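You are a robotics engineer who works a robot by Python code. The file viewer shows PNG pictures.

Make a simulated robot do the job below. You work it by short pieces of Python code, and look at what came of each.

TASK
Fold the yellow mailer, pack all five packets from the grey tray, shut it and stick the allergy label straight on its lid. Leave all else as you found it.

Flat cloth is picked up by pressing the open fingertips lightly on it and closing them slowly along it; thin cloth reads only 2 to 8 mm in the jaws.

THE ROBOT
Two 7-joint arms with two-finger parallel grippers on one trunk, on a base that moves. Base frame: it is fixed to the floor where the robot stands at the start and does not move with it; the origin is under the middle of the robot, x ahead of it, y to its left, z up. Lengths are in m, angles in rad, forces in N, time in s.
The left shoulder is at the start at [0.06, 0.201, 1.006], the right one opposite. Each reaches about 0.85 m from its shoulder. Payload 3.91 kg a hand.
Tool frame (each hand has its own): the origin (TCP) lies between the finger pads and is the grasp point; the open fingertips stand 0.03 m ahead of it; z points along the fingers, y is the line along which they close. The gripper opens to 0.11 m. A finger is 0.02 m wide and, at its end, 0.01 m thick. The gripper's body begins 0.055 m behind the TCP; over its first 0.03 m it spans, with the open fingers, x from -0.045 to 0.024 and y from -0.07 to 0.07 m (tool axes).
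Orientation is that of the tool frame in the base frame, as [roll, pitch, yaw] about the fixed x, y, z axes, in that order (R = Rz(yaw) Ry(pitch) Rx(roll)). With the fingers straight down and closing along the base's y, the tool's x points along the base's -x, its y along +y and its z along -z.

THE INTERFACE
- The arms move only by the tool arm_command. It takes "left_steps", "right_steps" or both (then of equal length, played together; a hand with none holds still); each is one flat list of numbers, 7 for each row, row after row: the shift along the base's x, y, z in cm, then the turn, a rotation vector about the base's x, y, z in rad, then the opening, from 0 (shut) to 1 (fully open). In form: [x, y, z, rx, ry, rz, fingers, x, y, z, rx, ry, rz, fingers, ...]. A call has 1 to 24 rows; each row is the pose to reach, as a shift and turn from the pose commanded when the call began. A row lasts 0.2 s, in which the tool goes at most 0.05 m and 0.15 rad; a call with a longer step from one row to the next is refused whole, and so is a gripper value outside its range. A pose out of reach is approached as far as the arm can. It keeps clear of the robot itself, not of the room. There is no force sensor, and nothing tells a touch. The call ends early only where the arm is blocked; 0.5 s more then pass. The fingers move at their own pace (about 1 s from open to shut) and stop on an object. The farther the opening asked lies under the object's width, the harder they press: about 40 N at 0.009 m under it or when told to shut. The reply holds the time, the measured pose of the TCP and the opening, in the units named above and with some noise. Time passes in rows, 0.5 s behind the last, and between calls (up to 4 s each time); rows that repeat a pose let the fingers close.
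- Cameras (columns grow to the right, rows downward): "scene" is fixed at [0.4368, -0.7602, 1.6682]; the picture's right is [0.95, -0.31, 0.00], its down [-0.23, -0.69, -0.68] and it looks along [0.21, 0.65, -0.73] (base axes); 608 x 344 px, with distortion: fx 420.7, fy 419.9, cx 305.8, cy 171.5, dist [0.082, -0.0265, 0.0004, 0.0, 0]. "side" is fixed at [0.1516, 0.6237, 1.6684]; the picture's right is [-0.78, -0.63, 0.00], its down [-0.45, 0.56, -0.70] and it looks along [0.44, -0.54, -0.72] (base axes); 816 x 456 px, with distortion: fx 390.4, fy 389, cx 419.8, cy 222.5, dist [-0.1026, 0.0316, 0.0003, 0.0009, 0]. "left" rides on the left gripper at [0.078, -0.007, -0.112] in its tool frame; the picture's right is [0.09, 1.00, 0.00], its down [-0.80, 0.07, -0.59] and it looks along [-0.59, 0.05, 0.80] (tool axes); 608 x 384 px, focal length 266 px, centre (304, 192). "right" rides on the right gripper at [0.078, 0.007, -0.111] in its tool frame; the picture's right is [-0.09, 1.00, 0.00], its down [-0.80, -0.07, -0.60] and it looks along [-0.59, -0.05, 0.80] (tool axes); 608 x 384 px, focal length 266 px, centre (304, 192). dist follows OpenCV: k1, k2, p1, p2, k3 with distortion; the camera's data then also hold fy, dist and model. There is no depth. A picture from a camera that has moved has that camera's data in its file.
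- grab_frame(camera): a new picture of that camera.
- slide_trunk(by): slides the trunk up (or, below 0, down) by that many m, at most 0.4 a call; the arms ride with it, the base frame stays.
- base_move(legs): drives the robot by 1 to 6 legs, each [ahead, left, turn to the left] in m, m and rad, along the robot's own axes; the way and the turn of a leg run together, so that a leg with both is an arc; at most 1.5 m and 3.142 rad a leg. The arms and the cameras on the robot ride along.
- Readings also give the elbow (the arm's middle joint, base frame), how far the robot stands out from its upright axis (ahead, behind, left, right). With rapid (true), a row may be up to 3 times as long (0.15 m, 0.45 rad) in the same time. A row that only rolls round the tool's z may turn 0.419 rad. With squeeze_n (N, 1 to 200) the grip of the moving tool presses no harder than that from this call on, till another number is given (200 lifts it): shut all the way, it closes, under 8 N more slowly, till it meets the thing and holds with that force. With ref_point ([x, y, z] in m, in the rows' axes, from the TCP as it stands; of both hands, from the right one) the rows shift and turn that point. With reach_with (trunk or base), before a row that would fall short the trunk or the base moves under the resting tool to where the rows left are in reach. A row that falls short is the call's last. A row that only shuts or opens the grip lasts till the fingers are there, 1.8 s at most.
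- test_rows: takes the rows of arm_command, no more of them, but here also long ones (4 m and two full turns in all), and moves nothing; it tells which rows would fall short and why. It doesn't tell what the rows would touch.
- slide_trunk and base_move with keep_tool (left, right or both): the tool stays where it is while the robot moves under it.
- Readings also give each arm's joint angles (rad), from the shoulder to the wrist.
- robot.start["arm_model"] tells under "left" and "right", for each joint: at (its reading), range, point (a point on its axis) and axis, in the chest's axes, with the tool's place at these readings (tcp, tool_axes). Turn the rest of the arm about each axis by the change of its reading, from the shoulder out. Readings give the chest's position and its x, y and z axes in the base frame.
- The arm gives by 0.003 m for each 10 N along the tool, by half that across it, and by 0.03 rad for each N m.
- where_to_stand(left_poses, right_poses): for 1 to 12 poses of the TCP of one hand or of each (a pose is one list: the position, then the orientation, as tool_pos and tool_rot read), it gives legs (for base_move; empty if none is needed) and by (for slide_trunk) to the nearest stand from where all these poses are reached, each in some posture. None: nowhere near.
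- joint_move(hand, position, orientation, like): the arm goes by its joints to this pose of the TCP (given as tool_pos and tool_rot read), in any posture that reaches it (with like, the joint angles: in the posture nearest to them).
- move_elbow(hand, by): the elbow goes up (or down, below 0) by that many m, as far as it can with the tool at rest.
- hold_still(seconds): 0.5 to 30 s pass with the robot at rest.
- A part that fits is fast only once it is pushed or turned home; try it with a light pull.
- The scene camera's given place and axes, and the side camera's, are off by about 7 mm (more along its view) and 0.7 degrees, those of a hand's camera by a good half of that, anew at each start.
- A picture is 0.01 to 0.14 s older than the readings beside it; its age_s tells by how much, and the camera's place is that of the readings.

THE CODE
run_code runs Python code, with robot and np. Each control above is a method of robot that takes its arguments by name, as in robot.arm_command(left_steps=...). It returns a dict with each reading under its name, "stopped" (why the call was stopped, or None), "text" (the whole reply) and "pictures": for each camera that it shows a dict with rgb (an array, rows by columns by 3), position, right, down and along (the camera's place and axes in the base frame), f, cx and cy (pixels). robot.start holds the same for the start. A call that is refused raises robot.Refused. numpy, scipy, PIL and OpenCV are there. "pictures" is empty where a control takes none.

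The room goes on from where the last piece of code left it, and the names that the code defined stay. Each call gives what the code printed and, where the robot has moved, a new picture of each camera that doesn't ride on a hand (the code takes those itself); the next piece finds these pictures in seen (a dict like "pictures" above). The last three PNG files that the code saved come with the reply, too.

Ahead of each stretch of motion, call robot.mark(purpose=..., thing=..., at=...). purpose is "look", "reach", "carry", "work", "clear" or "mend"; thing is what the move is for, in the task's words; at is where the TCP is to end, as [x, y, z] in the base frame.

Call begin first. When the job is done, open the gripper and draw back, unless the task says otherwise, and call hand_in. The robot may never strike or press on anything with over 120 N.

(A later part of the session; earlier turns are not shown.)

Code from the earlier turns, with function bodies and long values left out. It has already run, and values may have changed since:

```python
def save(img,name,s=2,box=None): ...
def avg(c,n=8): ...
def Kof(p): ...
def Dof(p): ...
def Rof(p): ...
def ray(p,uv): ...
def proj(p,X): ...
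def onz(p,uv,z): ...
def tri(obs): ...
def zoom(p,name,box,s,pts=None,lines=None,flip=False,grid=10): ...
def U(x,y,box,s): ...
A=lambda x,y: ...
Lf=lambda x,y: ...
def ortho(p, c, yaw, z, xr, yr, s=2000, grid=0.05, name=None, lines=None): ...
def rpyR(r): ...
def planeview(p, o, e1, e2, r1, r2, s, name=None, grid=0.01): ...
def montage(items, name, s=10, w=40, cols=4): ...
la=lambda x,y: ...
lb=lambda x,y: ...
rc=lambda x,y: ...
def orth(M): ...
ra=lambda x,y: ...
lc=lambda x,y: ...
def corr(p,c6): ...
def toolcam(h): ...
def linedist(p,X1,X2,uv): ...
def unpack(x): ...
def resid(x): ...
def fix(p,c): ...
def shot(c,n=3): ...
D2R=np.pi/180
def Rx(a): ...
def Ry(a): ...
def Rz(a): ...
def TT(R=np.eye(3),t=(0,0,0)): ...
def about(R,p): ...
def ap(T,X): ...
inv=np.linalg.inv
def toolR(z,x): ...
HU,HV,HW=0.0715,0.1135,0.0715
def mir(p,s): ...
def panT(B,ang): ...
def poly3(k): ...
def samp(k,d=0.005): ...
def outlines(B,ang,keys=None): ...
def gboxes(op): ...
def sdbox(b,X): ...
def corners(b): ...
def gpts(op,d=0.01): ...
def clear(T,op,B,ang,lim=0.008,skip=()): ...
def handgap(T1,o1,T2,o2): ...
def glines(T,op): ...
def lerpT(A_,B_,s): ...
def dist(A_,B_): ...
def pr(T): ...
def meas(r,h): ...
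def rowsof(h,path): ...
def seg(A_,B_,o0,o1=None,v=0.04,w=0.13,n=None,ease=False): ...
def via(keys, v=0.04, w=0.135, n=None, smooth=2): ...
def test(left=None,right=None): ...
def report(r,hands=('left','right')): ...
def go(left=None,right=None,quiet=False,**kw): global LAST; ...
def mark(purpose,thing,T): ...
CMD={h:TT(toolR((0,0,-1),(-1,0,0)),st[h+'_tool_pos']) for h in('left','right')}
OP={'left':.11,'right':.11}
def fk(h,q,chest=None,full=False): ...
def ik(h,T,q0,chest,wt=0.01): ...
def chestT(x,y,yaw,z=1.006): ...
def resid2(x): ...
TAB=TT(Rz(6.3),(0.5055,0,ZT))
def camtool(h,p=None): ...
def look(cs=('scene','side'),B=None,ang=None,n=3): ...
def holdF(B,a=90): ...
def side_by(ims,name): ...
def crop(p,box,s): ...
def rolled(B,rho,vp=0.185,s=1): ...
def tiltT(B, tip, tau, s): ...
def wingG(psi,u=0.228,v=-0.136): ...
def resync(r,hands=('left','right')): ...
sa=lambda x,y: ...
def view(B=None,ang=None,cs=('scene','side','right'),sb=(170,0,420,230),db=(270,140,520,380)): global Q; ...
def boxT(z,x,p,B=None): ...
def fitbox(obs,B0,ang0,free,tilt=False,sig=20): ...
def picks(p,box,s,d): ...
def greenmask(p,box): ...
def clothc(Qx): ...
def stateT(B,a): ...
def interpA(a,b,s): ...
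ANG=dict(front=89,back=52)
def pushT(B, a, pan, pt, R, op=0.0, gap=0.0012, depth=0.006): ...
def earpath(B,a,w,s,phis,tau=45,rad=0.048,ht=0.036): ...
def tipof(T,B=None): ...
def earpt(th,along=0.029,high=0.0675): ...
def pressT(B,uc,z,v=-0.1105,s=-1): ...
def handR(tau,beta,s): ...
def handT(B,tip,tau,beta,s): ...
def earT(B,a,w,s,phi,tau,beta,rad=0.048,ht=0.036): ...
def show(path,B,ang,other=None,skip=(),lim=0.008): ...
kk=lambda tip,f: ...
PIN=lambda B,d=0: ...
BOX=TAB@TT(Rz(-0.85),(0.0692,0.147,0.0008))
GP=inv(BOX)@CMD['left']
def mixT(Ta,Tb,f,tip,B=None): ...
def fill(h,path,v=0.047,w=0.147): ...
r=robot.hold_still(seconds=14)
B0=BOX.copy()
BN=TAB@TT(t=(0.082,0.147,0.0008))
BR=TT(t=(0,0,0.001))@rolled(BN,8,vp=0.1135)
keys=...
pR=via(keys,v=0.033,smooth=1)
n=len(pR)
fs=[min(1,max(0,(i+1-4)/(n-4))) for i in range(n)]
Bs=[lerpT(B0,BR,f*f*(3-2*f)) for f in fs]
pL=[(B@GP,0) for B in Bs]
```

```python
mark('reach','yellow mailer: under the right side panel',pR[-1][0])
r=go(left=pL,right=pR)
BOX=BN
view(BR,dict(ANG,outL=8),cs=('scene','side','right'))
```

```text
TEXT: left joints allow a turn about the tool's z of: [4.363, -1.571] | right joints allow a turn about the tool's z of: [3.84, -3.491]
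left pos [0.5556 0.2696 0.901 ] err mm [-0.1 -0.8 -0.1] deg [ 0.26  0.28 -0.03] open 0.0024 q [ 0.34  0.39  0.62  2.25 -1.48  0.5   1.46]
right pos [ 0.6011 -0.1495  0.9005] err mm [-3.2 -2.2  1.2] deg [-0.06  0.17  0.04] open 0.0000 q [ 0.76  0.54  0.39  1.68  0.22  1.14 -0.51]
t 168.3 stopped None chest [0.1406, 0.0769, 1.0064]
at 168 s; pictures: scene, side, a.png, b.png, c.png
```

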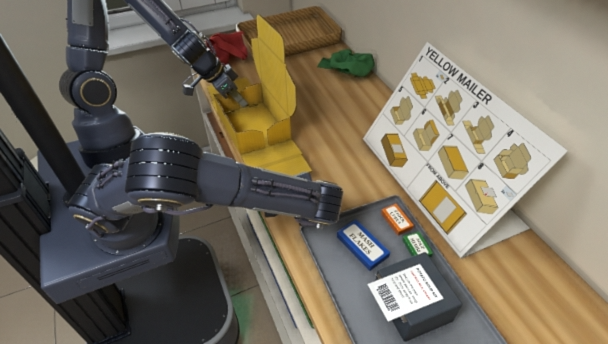

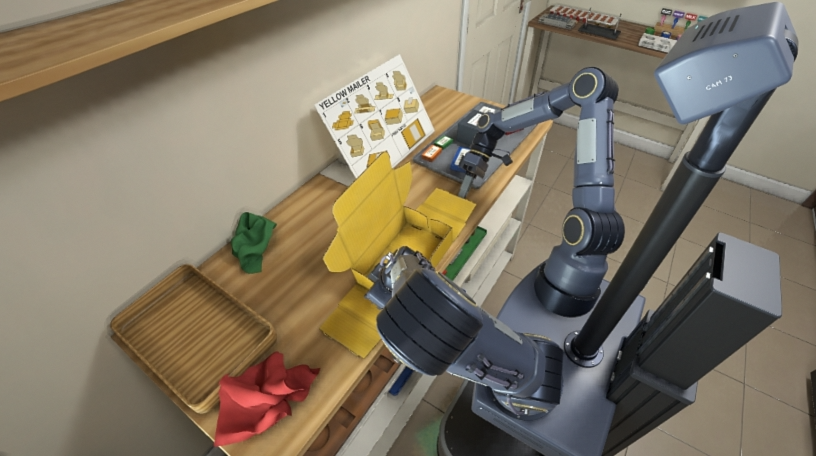

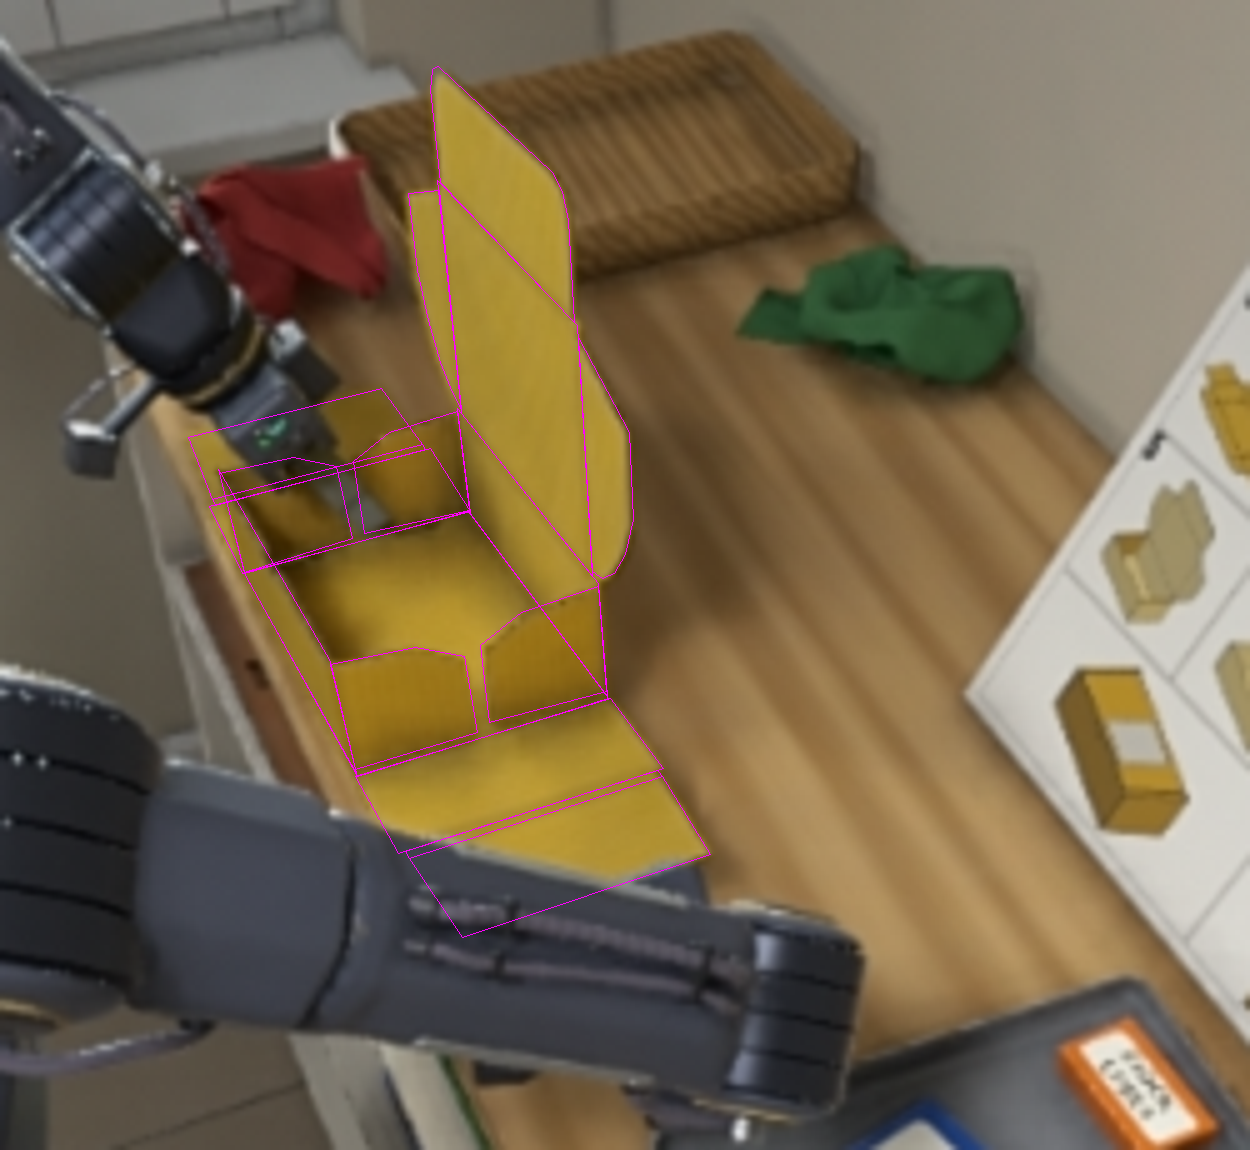

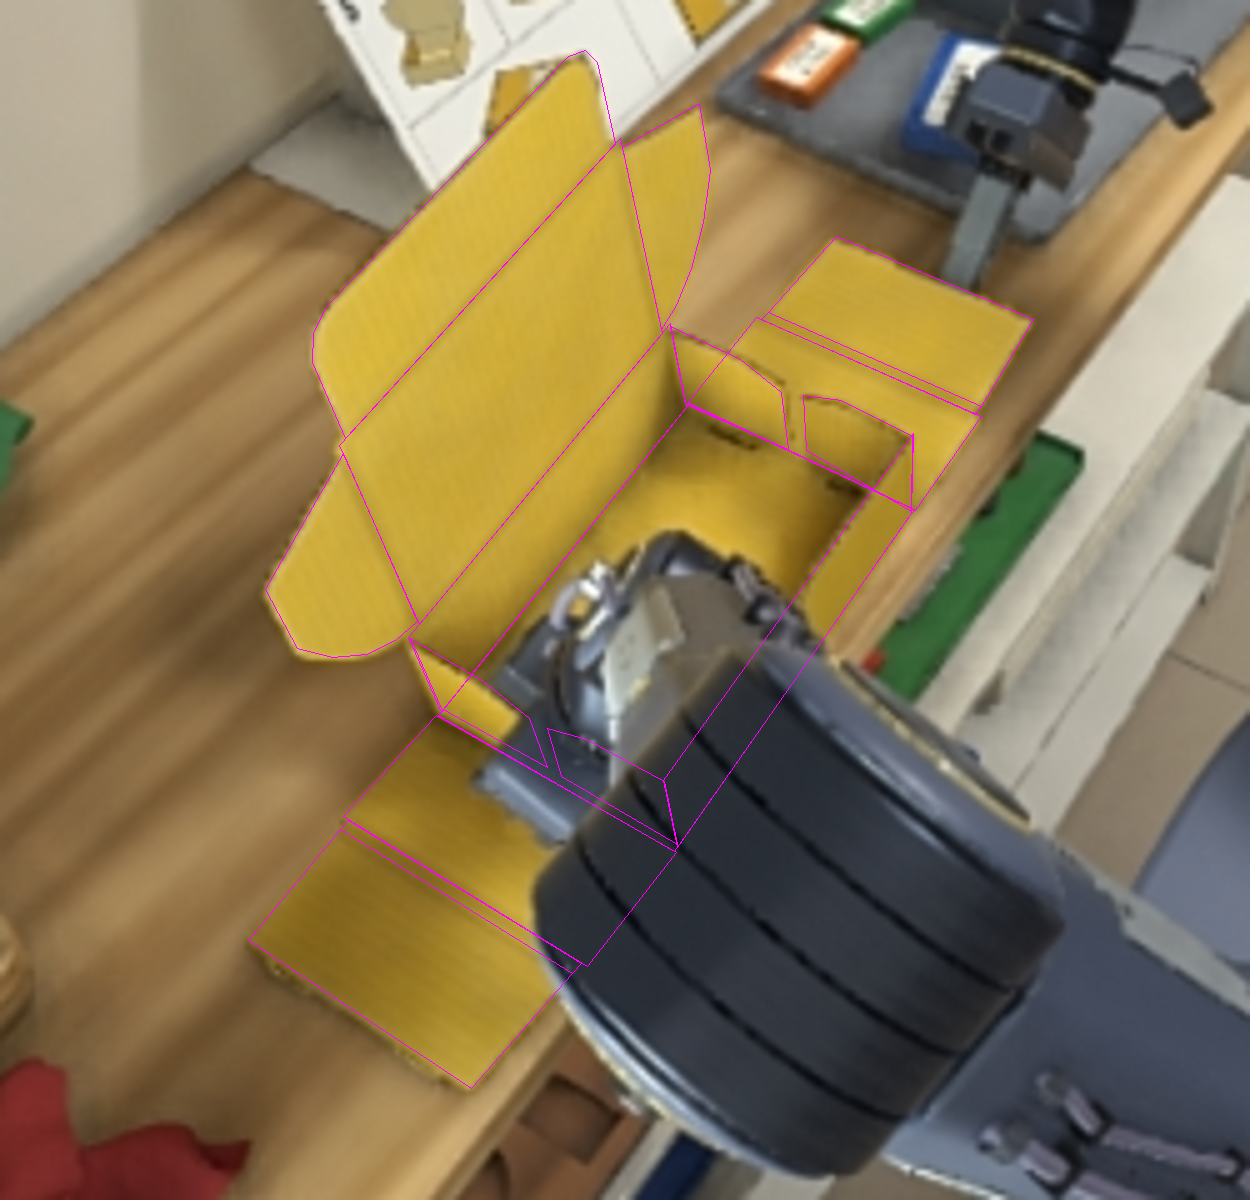

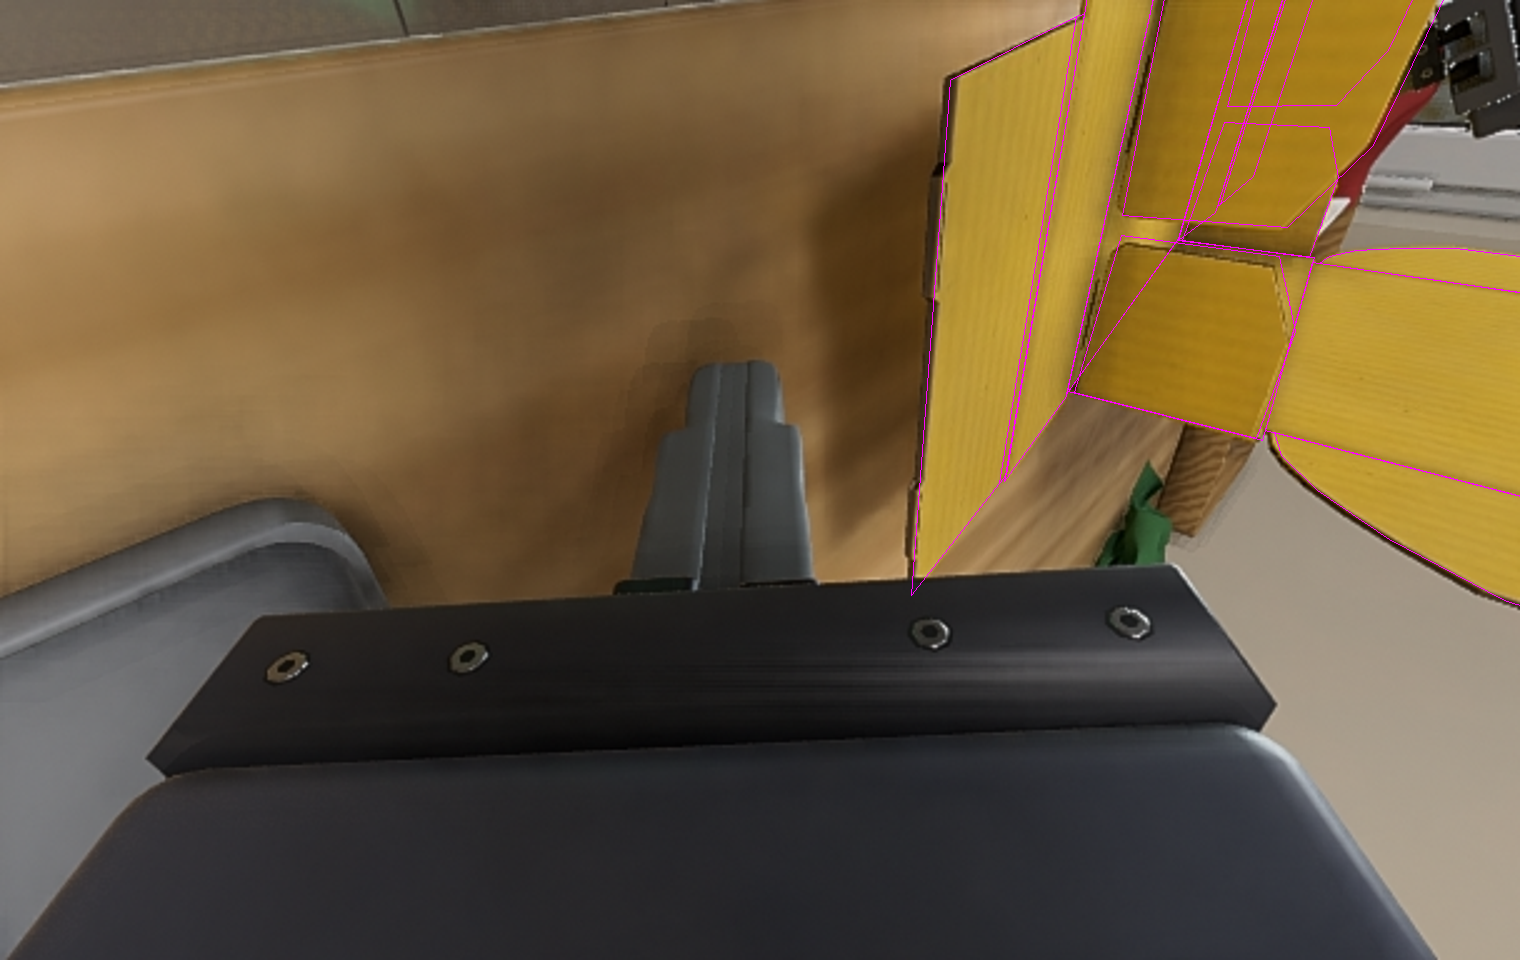

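```python
def rollT(B,s,tau,op,Pu=None,Pl=None,u=0.0):
    d=op*np.array([np.cos(tau*D2R),-np.sin(tau*D2R)])
    c=np.array(Pu)+d/2 if Pu is not None else np.array(Pl)-d/2
    return handT(B,(u,s*c[0],c[1]),tau,0,s),op
def raisepath(B,s):
    P=[]
    for th in (25,36,47,58,69,79,88):
        c,sn=np.cos(th*D2R),np.sin(th*D2R)
        tip=(np.array([HV+0.147*c,0.147*sn])+[-0.0083,-0.0228]) if th<45 else np.array([HV+0.125*c+0.0008*sn+0.0067,0.125*sn-0.0008*c-0.0067])
        op={69:0.012,79:0.028,88:0.042}.get(th,0)
        P.append((rollT(B,s,45,op,Pu=tip,u=0.002),dict(o=th,d=0)))
    P.append((rollT(B,s,45,0.055,Pu=(0.108,0.114),u=0.002),dict(o=90,d=16)))
    P.append((rollT(B,s,45,0.058,Pu=(0.096,0.107),u=0.002),dict(o=90,d=31)))
    P.append((rollT(B,s,45,0.058,Pu=(0.085,0.101),u=0.002),dict(o=90,d=45)))
    P.append((rollT(B,s,45,0.058,Pu=(0.076,0.095),u=0.002),dict(o=90,d=58)))
    return P
def sideang(a,n,o,d): return dict(a,**{'out'+n:o,'sp'+n:d/2,'in'+n:d/2})
RP=raisepath(BOX,-1)
pR=[(handT(BOX,(0.001,-0.265,0.02),45,0,-1),0),(handT(BOX,(0.002,-0.249,0.027),45,0,-1),0)]+[x[0] for x in RP]
for (T,op),a in RP: print(a,tipof(T),op,clear(T,op,BOX,sideang(ANG,'R',a['o'],a['d']),lim=0.012),round(handgap(T,op,BOX@GP,0.002),3))
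pL=[(CMD['left'],0)]*2+[(lerpT(BR,TT(t=(0,0,0.0003))@BN,f)@GP,0) for f in(0.25,0.6,0.9,1)]
print(len(pR),len(fill('right',pR)),test(left=pL+[pL[-1]]*(len(pR)-len(pL)),right=pR))
```

```text
{'o': 25, 'd': 0} [ 0.002  -0.2384  0.0393] 0 {'tip+:inR': 0.8, 'fin+:inR': 6.0, 'tip-:inR': 10.3, 'fin-:inR': 11.9} 0.292
{'o': 36, 'd': 0} [ 0.002  -0.2241  0.0636] 0 {'tip+:inR': 0.8, 'fin+:inR': 6.0, 'tip-:inR': 10.3, 'fin-:inR': 11.9} 0.275
{'o': 47, 'd': 0} [ 0.002  -0.206   0.0842] 0 {'tip+:inR': 0.8, 'fin+:inR': 6.0, 'tip-:inR': 10.3} 0.256
{'o': 58, 'd': 0} [ 0.002  -0.1871  0.0989] 0 {'tip+:inR': 1.2, 'fin+:inR': 6.9, 'tip-:inR': 10.1} 0.237
{'o': 69, 'd': 0} [ 0.002  -0.17    0.1055] 0.012 {'tip+:inR': 1.5, 'fin+:inR': 9.7} 0.216
{'o': 79, 'd': 0} [ 0.002  -0.1547  0.106 ] 0.028 {'tip+:inR': 1.8} 0.195
{'o': 88, 'd': 0} [ 0.002  -0.1402  0.1033] 0.042 {'tip+:inR': 1.9} 0.176
{'o': 90, 'd': 16} [ 0.002  -0.1274  0.0946] 0.055 {'tip+:inR': 0.9} 0.158
{'o': 90, 'd': 31} [ 0.002  -0.1165  0.0865] 0.058 {'tip+:inR': 0.1} 0.146
{'o': 90, 'd': 45} [ 0.002  -0.1055  0.0805] 0.058 {'tip-:earFR': 11.6, 'tip+:inR': -1.8} 0.135
{'o': 90, 'd': 58} [ 0.002  -0.0965  0.0745] 0.058 {'tip-:earFR': 1.9, 'tip-:earBR': 6.5, 'tip-:outR': 4.3, 'tip+:inR': -1.8} 0.126
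13 13 every row is in reach
at 168 s; pictures: scene, side
```

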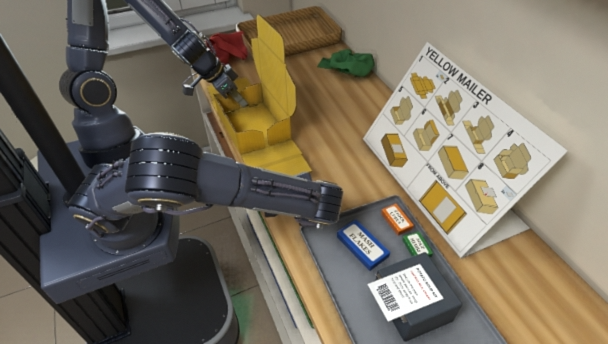

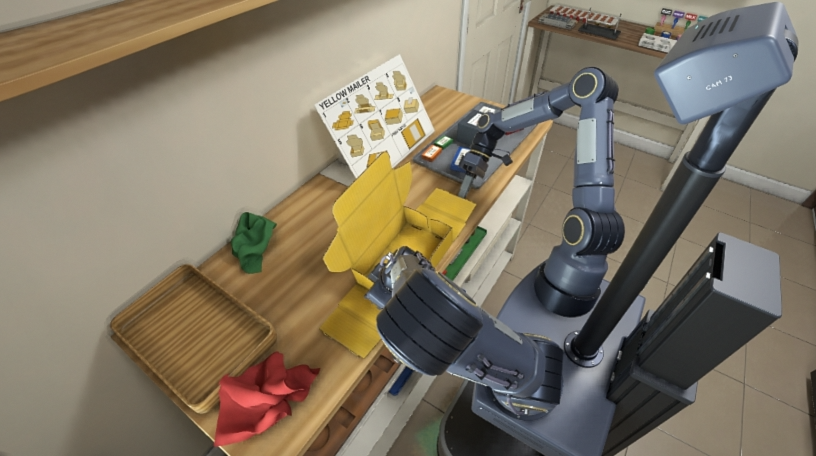

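```python
mark('work','yellow mailer: raise the right side wall',pR[10][0])
r=go(left=pL,right=pR[:11])
view(BOX,sideang(ANG,'R',90,31),cs=('scene','side','right'))
```

```text
TEXT: left joints allow a turn about the tool's z of: [4.538, -1.396] | right joints allow a turn about the tool's z of: [3.491, -4.014]
left pos [0.5552 0.2659 0.8994] err mm [-1.1  1.1 -1. ] deg [ 0.09 -0.13 -0.09] open 0.0024 q [ 0.23  0.43  0.6   2.24 -1.52  0.67  1.52]
right pos [0.586  0.0175 0.9706] err mm [-2.  -0.9  2.8] deg [-0.13  0.22 -0.36] open 0.0582 q [ 0.42  0.43  0.49  1.84  0.3   0.92 -0.14]
t 170.9 stopped None chest [0.1406, 0.0772, 1.0064]
at 171 s; pictures: scene, side, a.png, b.png, c.png
```

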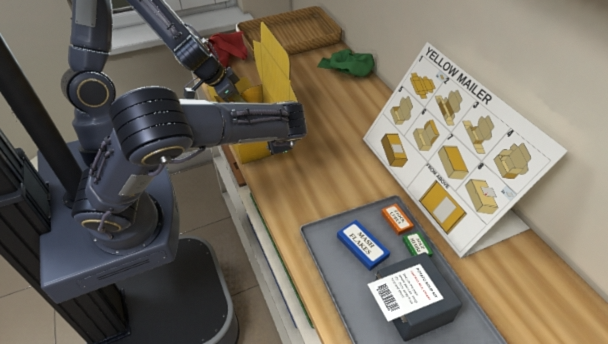

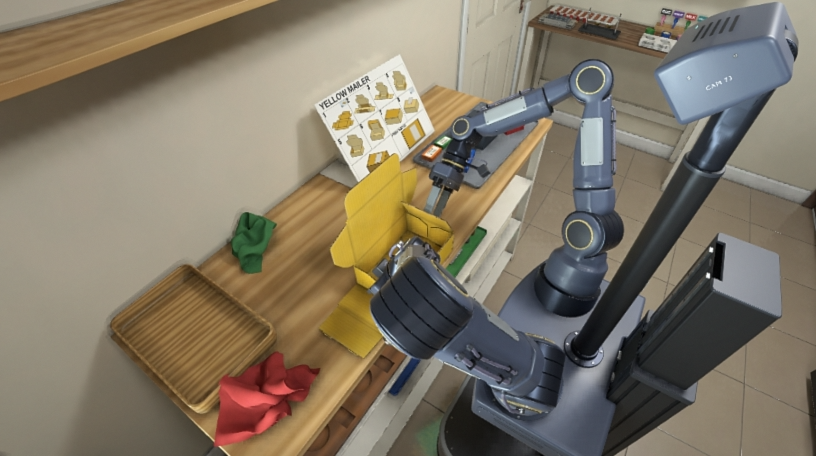

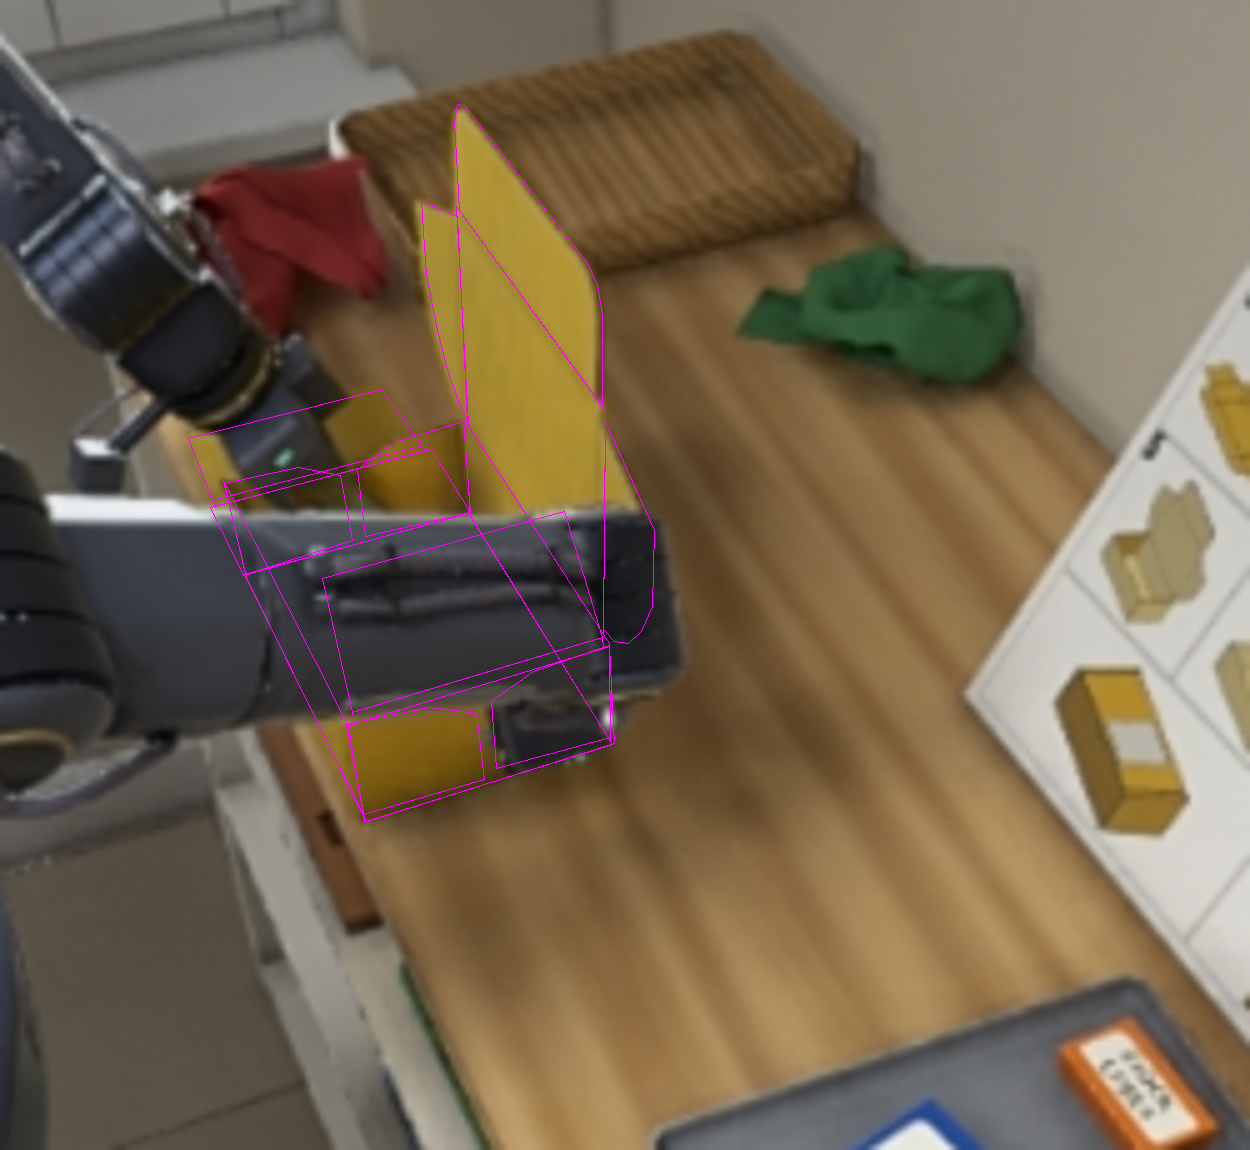

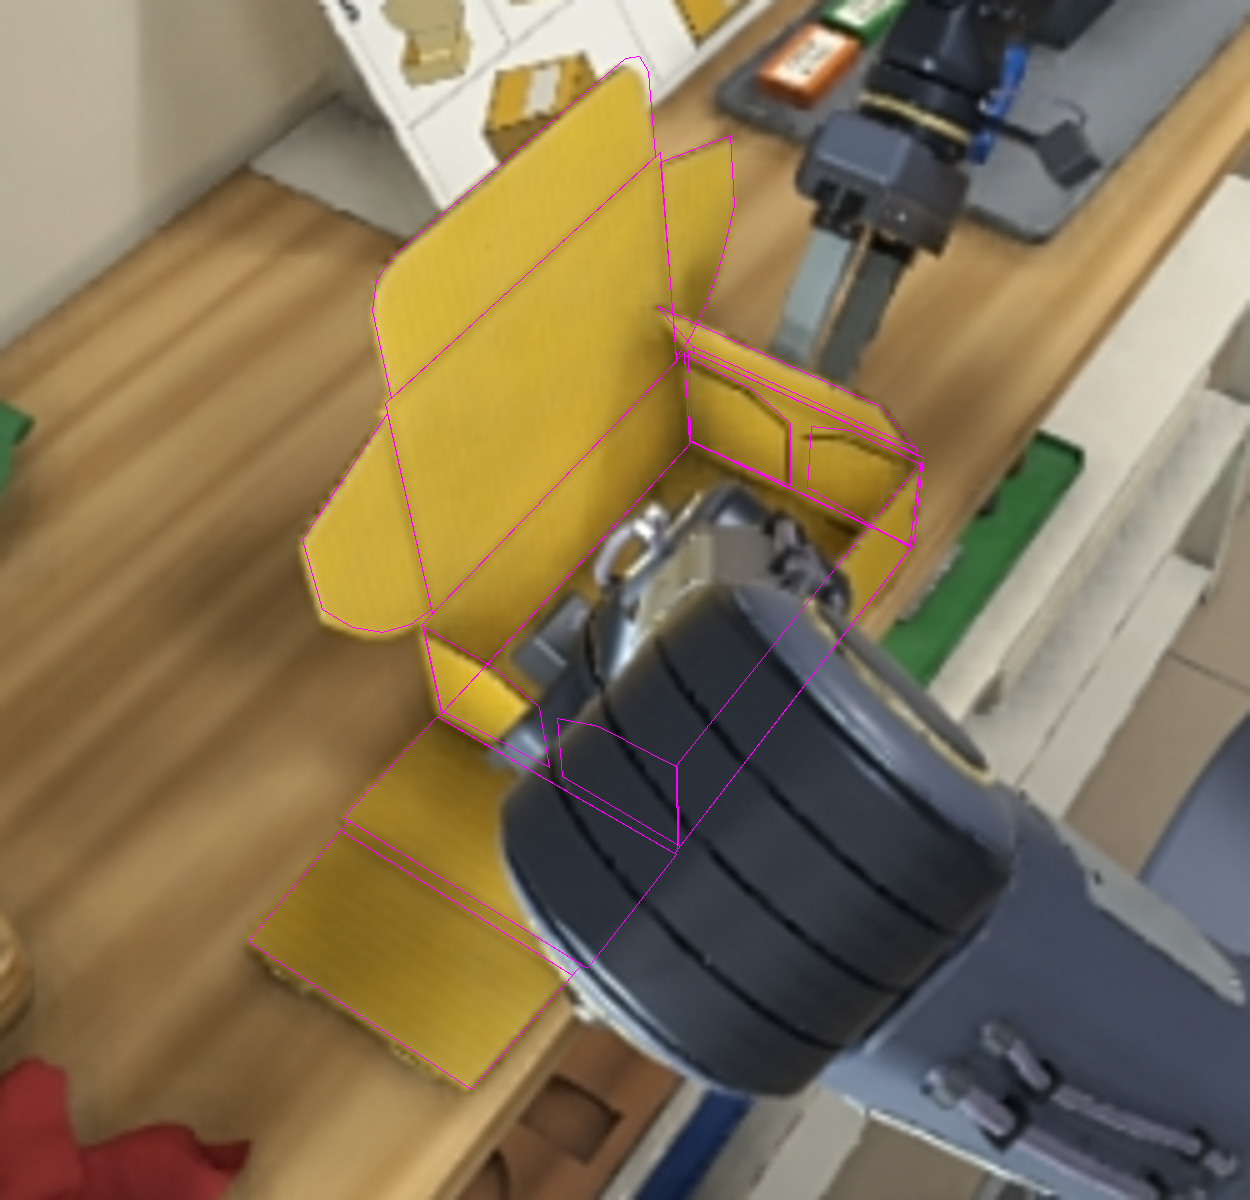

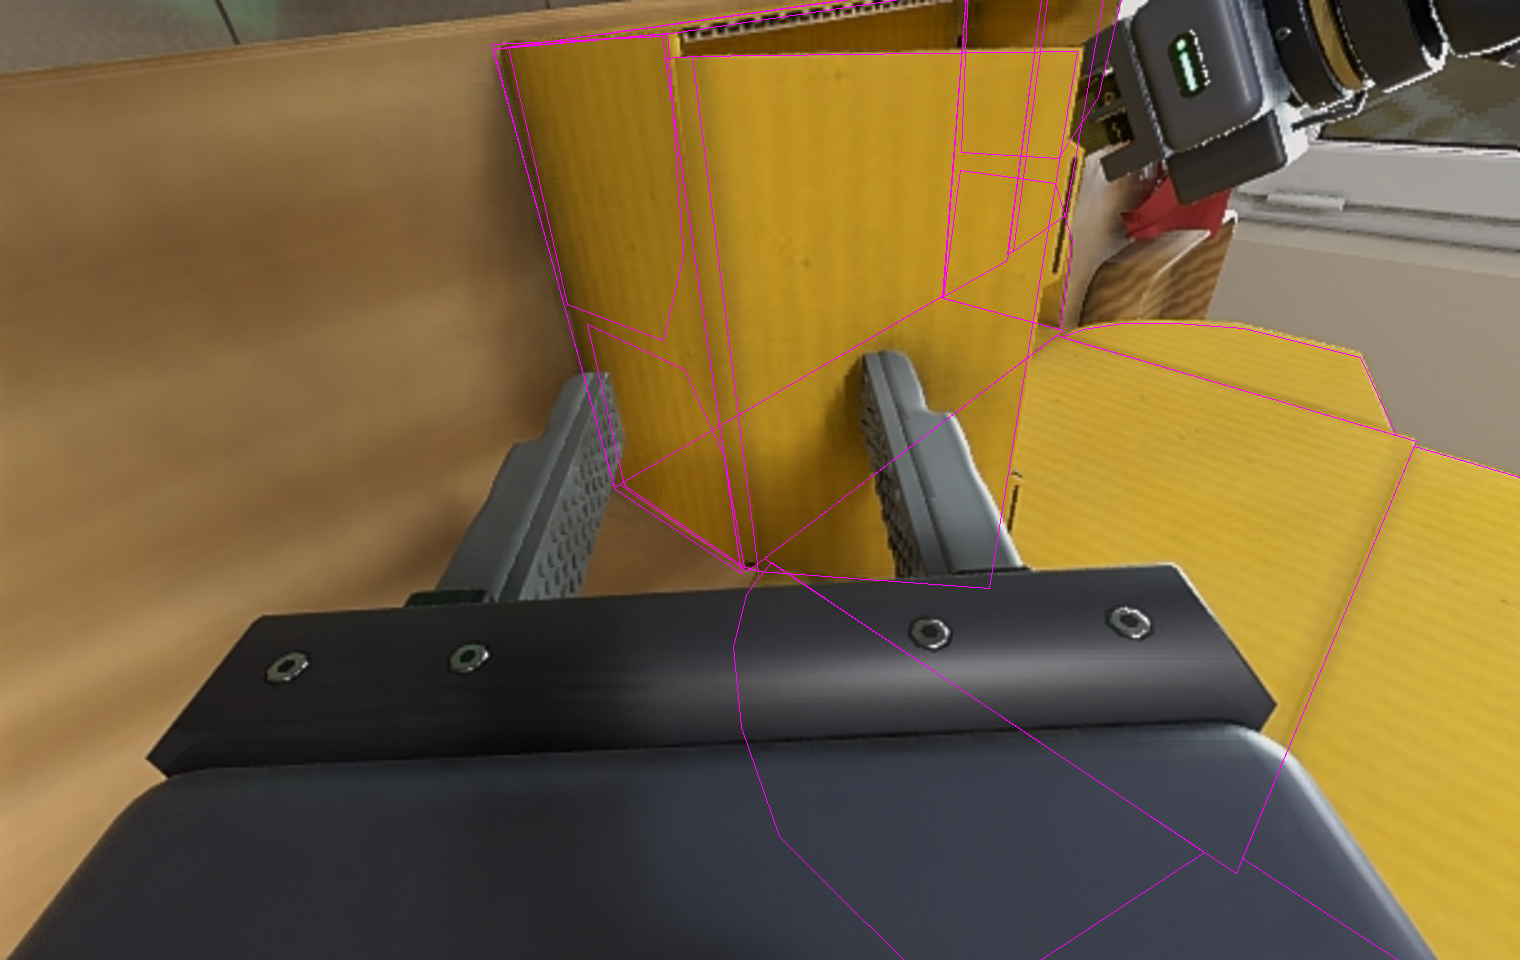

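```python
def rollpath(B,s,wo=0.1148):
    P=[rollT(B,s,45,0.058,Pu=(0.085,0.101),u=0.002),rollT(B,s,45,0.058,Pu=(0.076,0.095),u=0.002)]
    for tau,z,op in((38,0.053,0.058),(31,0.051,0.058),(24,0.049,0.058),(17,0.047,0.058),(10,0.045,0.054),(4,0.041,0.049),(0,0.035,0.043),(0,0.028,0.035)):
        P.append(rollT(B,s,tau,op,Pl=(wo+(0.0007 if tau>35 else 0),z),u=0.002))
    return P
ANG.update(earFR=90,earBR=90)
pR=rollpath(BOX,-1)
for (T,op),d in zip(pR,(45,58,70,80,90,100,112,124,137,149)): print(d,tipof(T),op,clear(T,op,BOX,sideang(ANG,'R',90,d),lim=0.012),round(handgap(T,op,BOX@GP,0.002),3))
print(test(right=pR))
mark('work','yellow mailer: roll the right inner wall over the ears',pR[-1][0])
r=go(right=pR)
view(BOX,sideang(ANG,'R',90,149),cs=('scene','side','right'))
```

```text
45 [ 0.002  -0.1055  0.0805] 0.058 {'tip+:inR': -1.8} 0.135
58 [ 0.002  -0.0965  0.0745] 0.058 {'tip-:earFR': 6.5, 'tip-:earBR': 6.5, 'tip-:outR': 4.3, 'tip+:inR': -1.8} 0.126
70 [ 0.002  -0.0926  0.0709] 0.058 {'tip-:earFR': 5.1, 'tip-:earBR': 5.0, 'tip-:outR': 2.5, 'tip+:inR': -1.7} 0.119
80 [ 0.002  -0.0899  0.0659] 0.058 {'tip-:earFR': 4.4, 'tip-:earBR': 4.5, 'tip-:outR': 1.4, 'tip-:spR': 11.7, 'tip+:inR': -1.5} 0.114
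90 [ 0.002  -0.0883  0.0608] 0.058 {'tip-:earFR': 4.3, 'tip-:earBR': 4.3, 'tip-:outR': 2.2, 'tip-:spR': 10.3, 'tip+:inR': -2.4} 0.112
100 [ 0.002  -0.0871  0.0555] 0.058 {'tip-:earFR': 4.4, 'tip-:earBR': 4.3, 'tip-:outR': 1.4, 'fin-:outR': 9.8, 'tip-:spR': 8.4, 'fin-:spR': 9.8, 'tip+:inR': -1.1} 0.111
112 [ 0.002  -0.0882  0.0497] 0.054 {'tip-:earFR': 4.4, 'tip-:earBR': 4.4, 'tip-:outR': 1.5, 'fin-:outR': 6.3, 'tip-:spR': 5.9, 'fin-:spR': 6.3, 'tip+:inR': 0.1, 'tip-:inR': 11.8, 'fin-:inR': 11.8} 0.107
124 [ 0.002  -0.0904  0.0427] 0.049 {'tip-:earFR': 4.4, 'tip-:earBR': 4.3, 'fin-:earBR': 11.2, 'tip-:outR': 1.3, 'fin-:outR': 3.4, 'tip-:spR': 3.4, 'fin-:spR': 3.4, 'tip+:inR': 0.3, 'tip-:inR': 9.8, 'fin-:inR': 9.4} 0.099
137 [ 0.002  -0.0933  0.035 ] 0.043 {'tip-:earFR': 4.3, 'fin-:earFR': 7.4, 'tip-:earBR': 4.3, 'fin-:earBR': 5.9, 'tip-:outR': 1.3, 'fin-:outR': 1.3, 'tip-:spR': 6.6, 'fin-:spR': 1.3, 'tip+:inR': 0.6, 'tip-:inR': 11.5, 'fin-:inR': 7.3} 0.094
149 [ 0.002  -0.0973  0.028 ] 0.035 {'tip-:earFR': 4.3, 'fin-:earFR': 4.3, 'tip-:earBR': 4.3, 'fin-:earBR': 4.3, 'tip-:outR': 1.3, 'fin-:outR': 1.3, 'fin-:spR': 1.3, 'tip+:inR': 1.0, 'fin-:inR': 7.6} 0.098
every row is in reach
TEXT: right joints allow a turn about the tool's z of: [3.491, -4.189]
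right pos [0.582  0.0581 0.9194] err mm [-1.5 -0.5  1.3] deg [-0.03 -0.   -0.36] open 0.0355 q [-0.33  0.58  0.12  1.76 -0.46  1.01  0.73]
t 173.4 stopped None chest [0.1403, 0.0777, 1.0061]
at 173 s; pictures: scene, side, a.png, b.png, c.png
```

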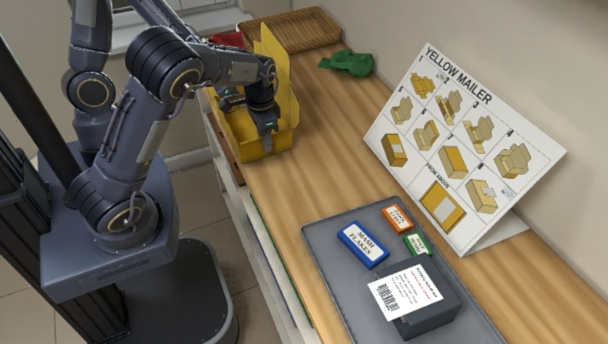

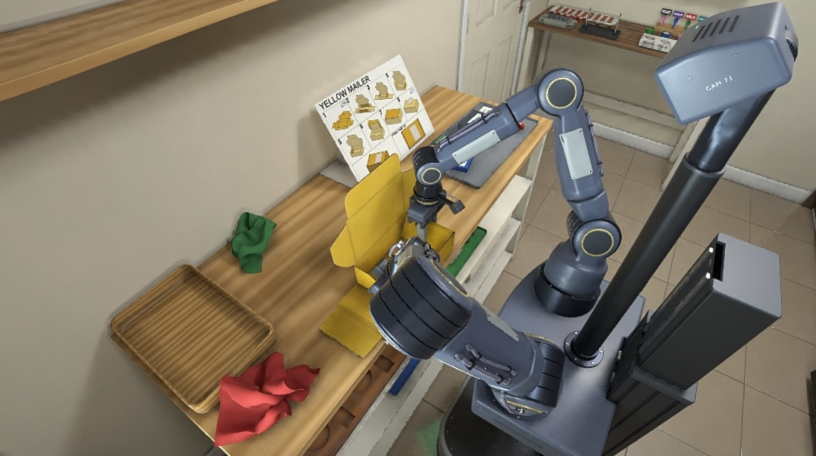

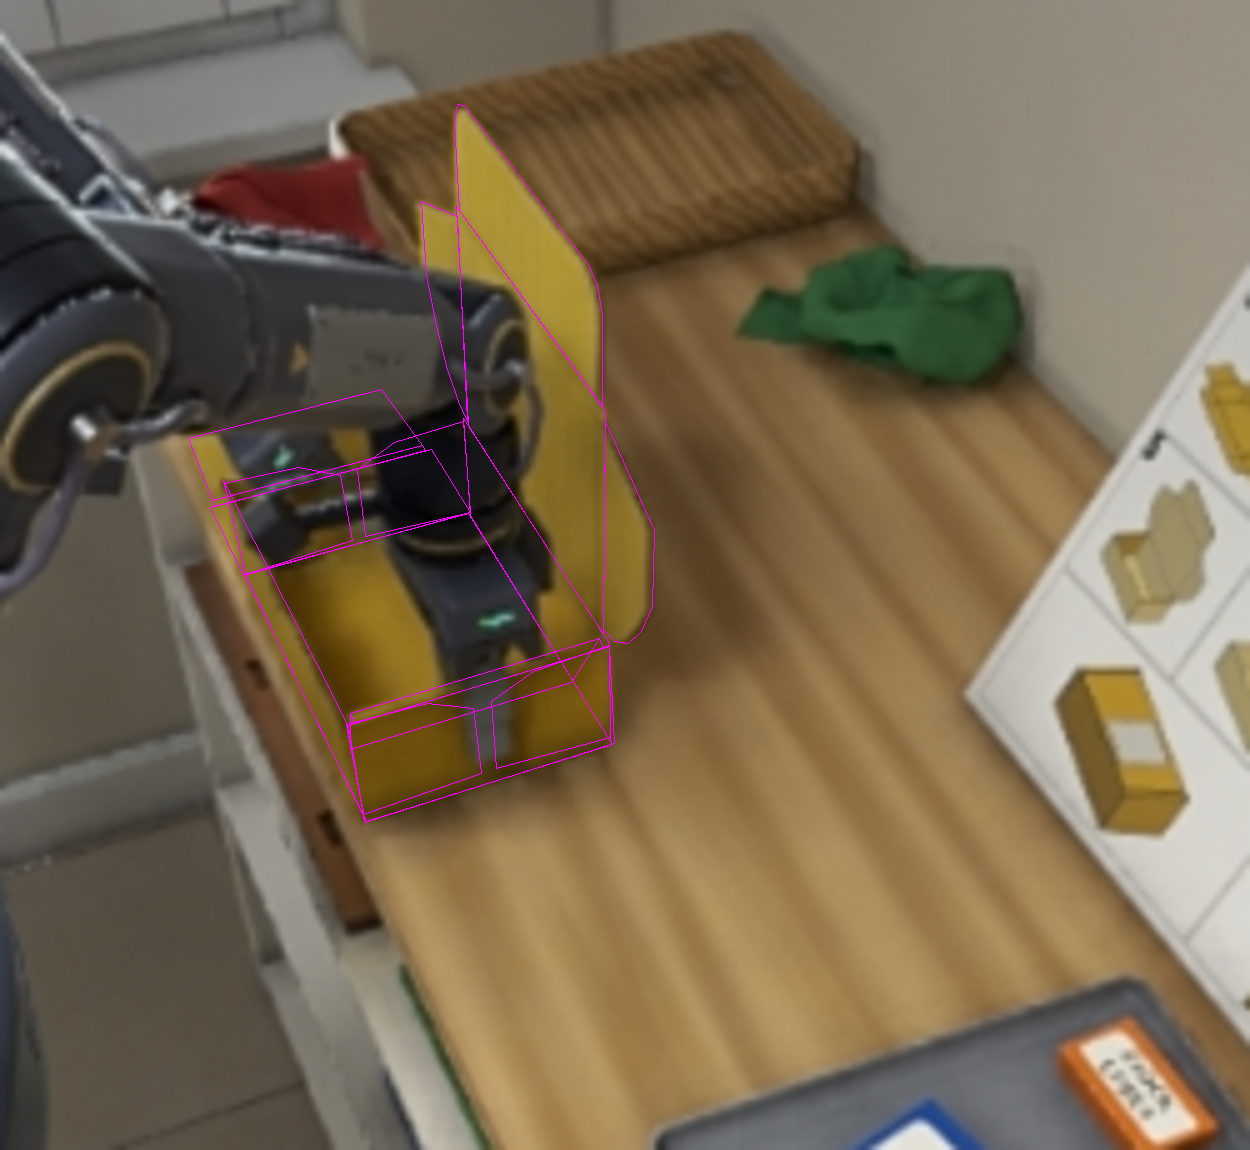

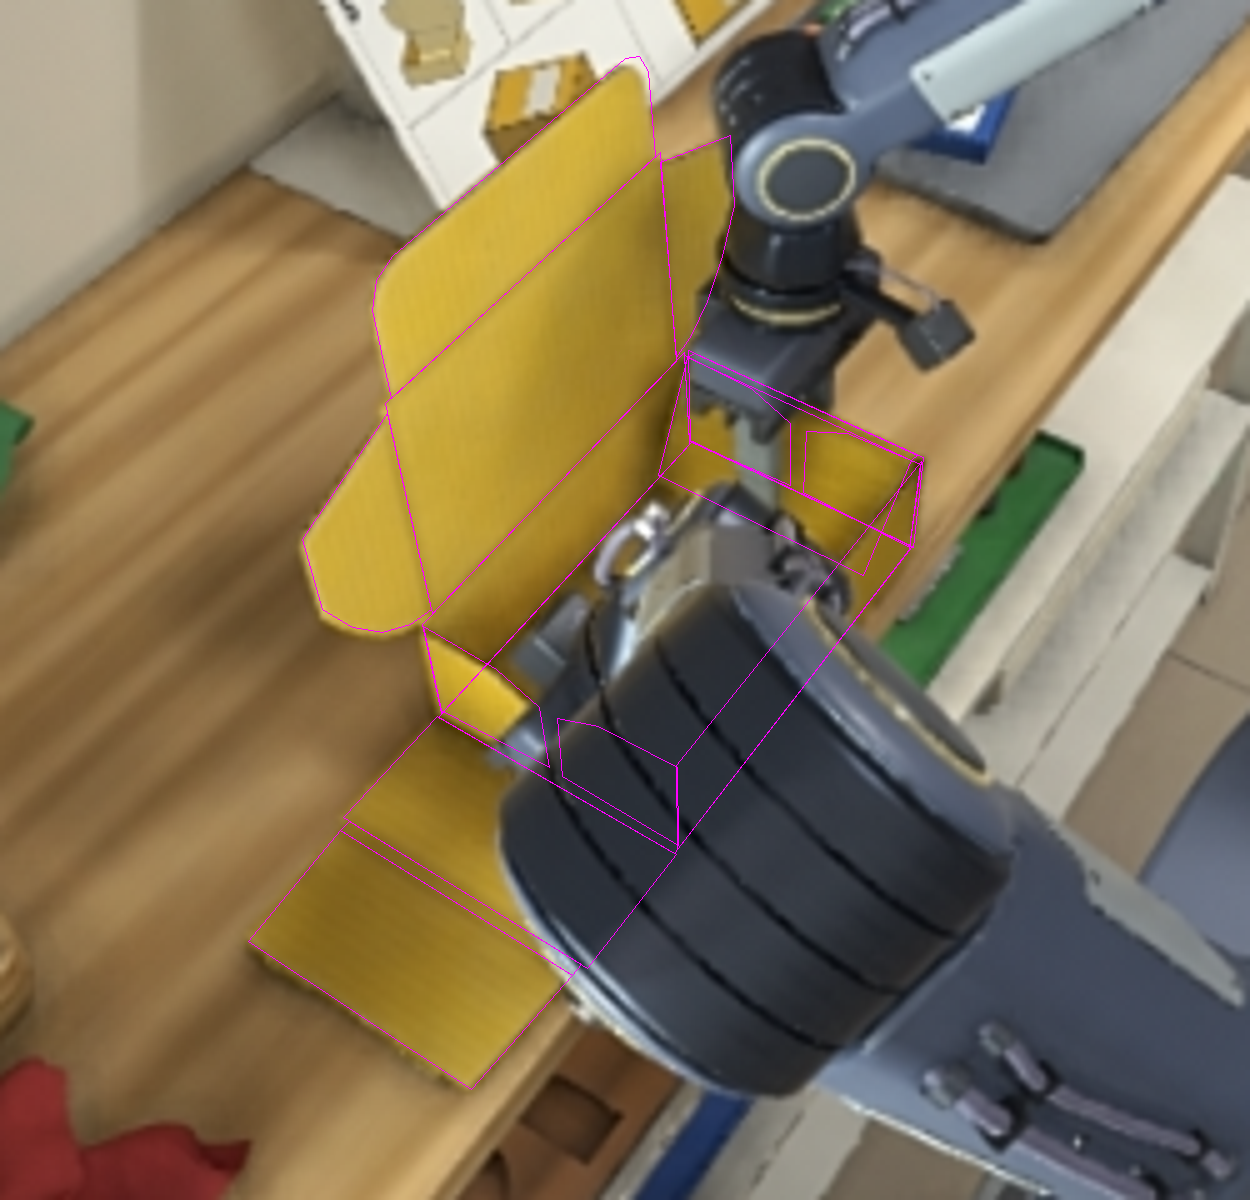

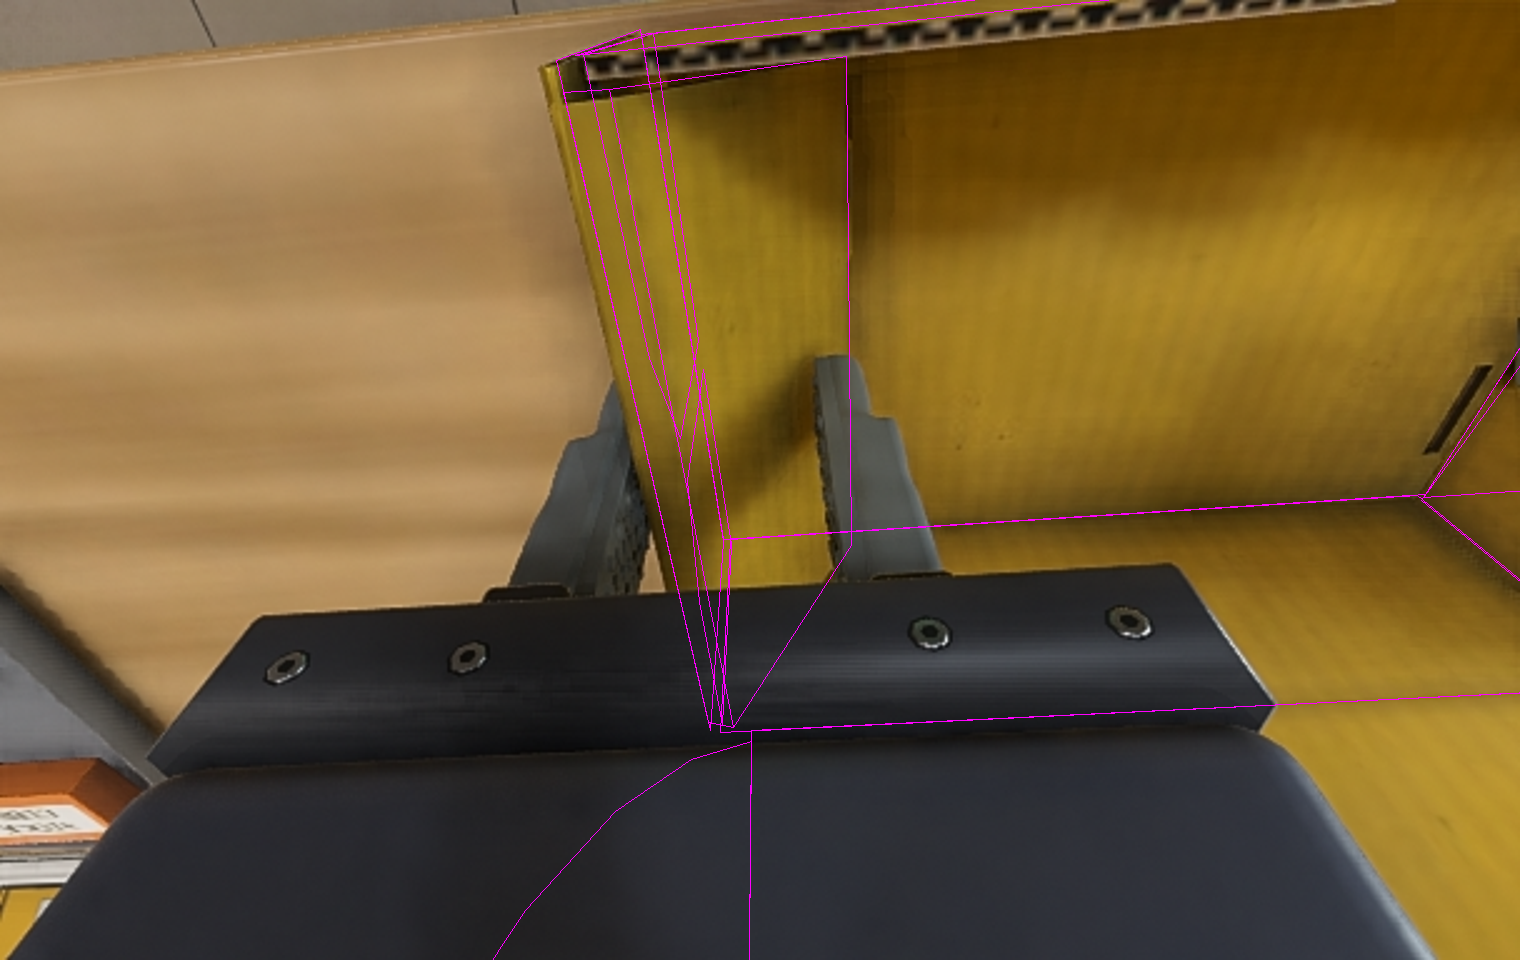

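```python
def lockpath(B,s,wo=0.1146):
    P=[rollT(B,s,0,op,Pl=(wo,z),u=0.002) for op,z in((0.028,0.024),(0.021,0.021),(0.015,0.019),(0.010,0.018))]
    T,_=rollT(B,s,0,0.0084,Pl=(wo,0.018),u=0.002)
    return P+[(T,0.006),(T,0.006)]
pR=lockpath(BOX,-1)
mark('work','yellow mailer: press the right inner wall into its slots',pR[-1][0])
r=go(right=pR); print(r['text'][:300])
view(BOX,sideang(ANG,'R',90,180),cs=('scene','left','right'))
```

```text
TEXT: right joints allow a turn about the tool's z of: [3.491, -4.189]
right pos [0.5816 0.0512 0.9138] err mm [-3.4  5.6  5.7] deg [ 1.2  -0.16 -0.08] open 0.0225 q [-0.3   0.57  0.12  1.78 -0.45  0.97  0.69]
t 174.7 stopped None chest [0.1398, 0.0782, 1.0062]
t: 174.7
left_tool_pos: [0.5549, 0.2637, 0.8996]
left_tool_rot: [3.138, 0.524, -3.034]
left_opening: 0.0026
left_joint angles: [0.216, 0.44, 0.604, 2.234, -1.527, 0.686, 1.525]
left_elbow: [0.3015, 0.4319, 1.2828]
right_tool_pos: [0.5816, 0.0512, 0.9138]
right_tool_rot: [3.121, 0.005, -3.033]
right_
at 175 s; pictures: scene, side, a.png, b.png, c.png
```

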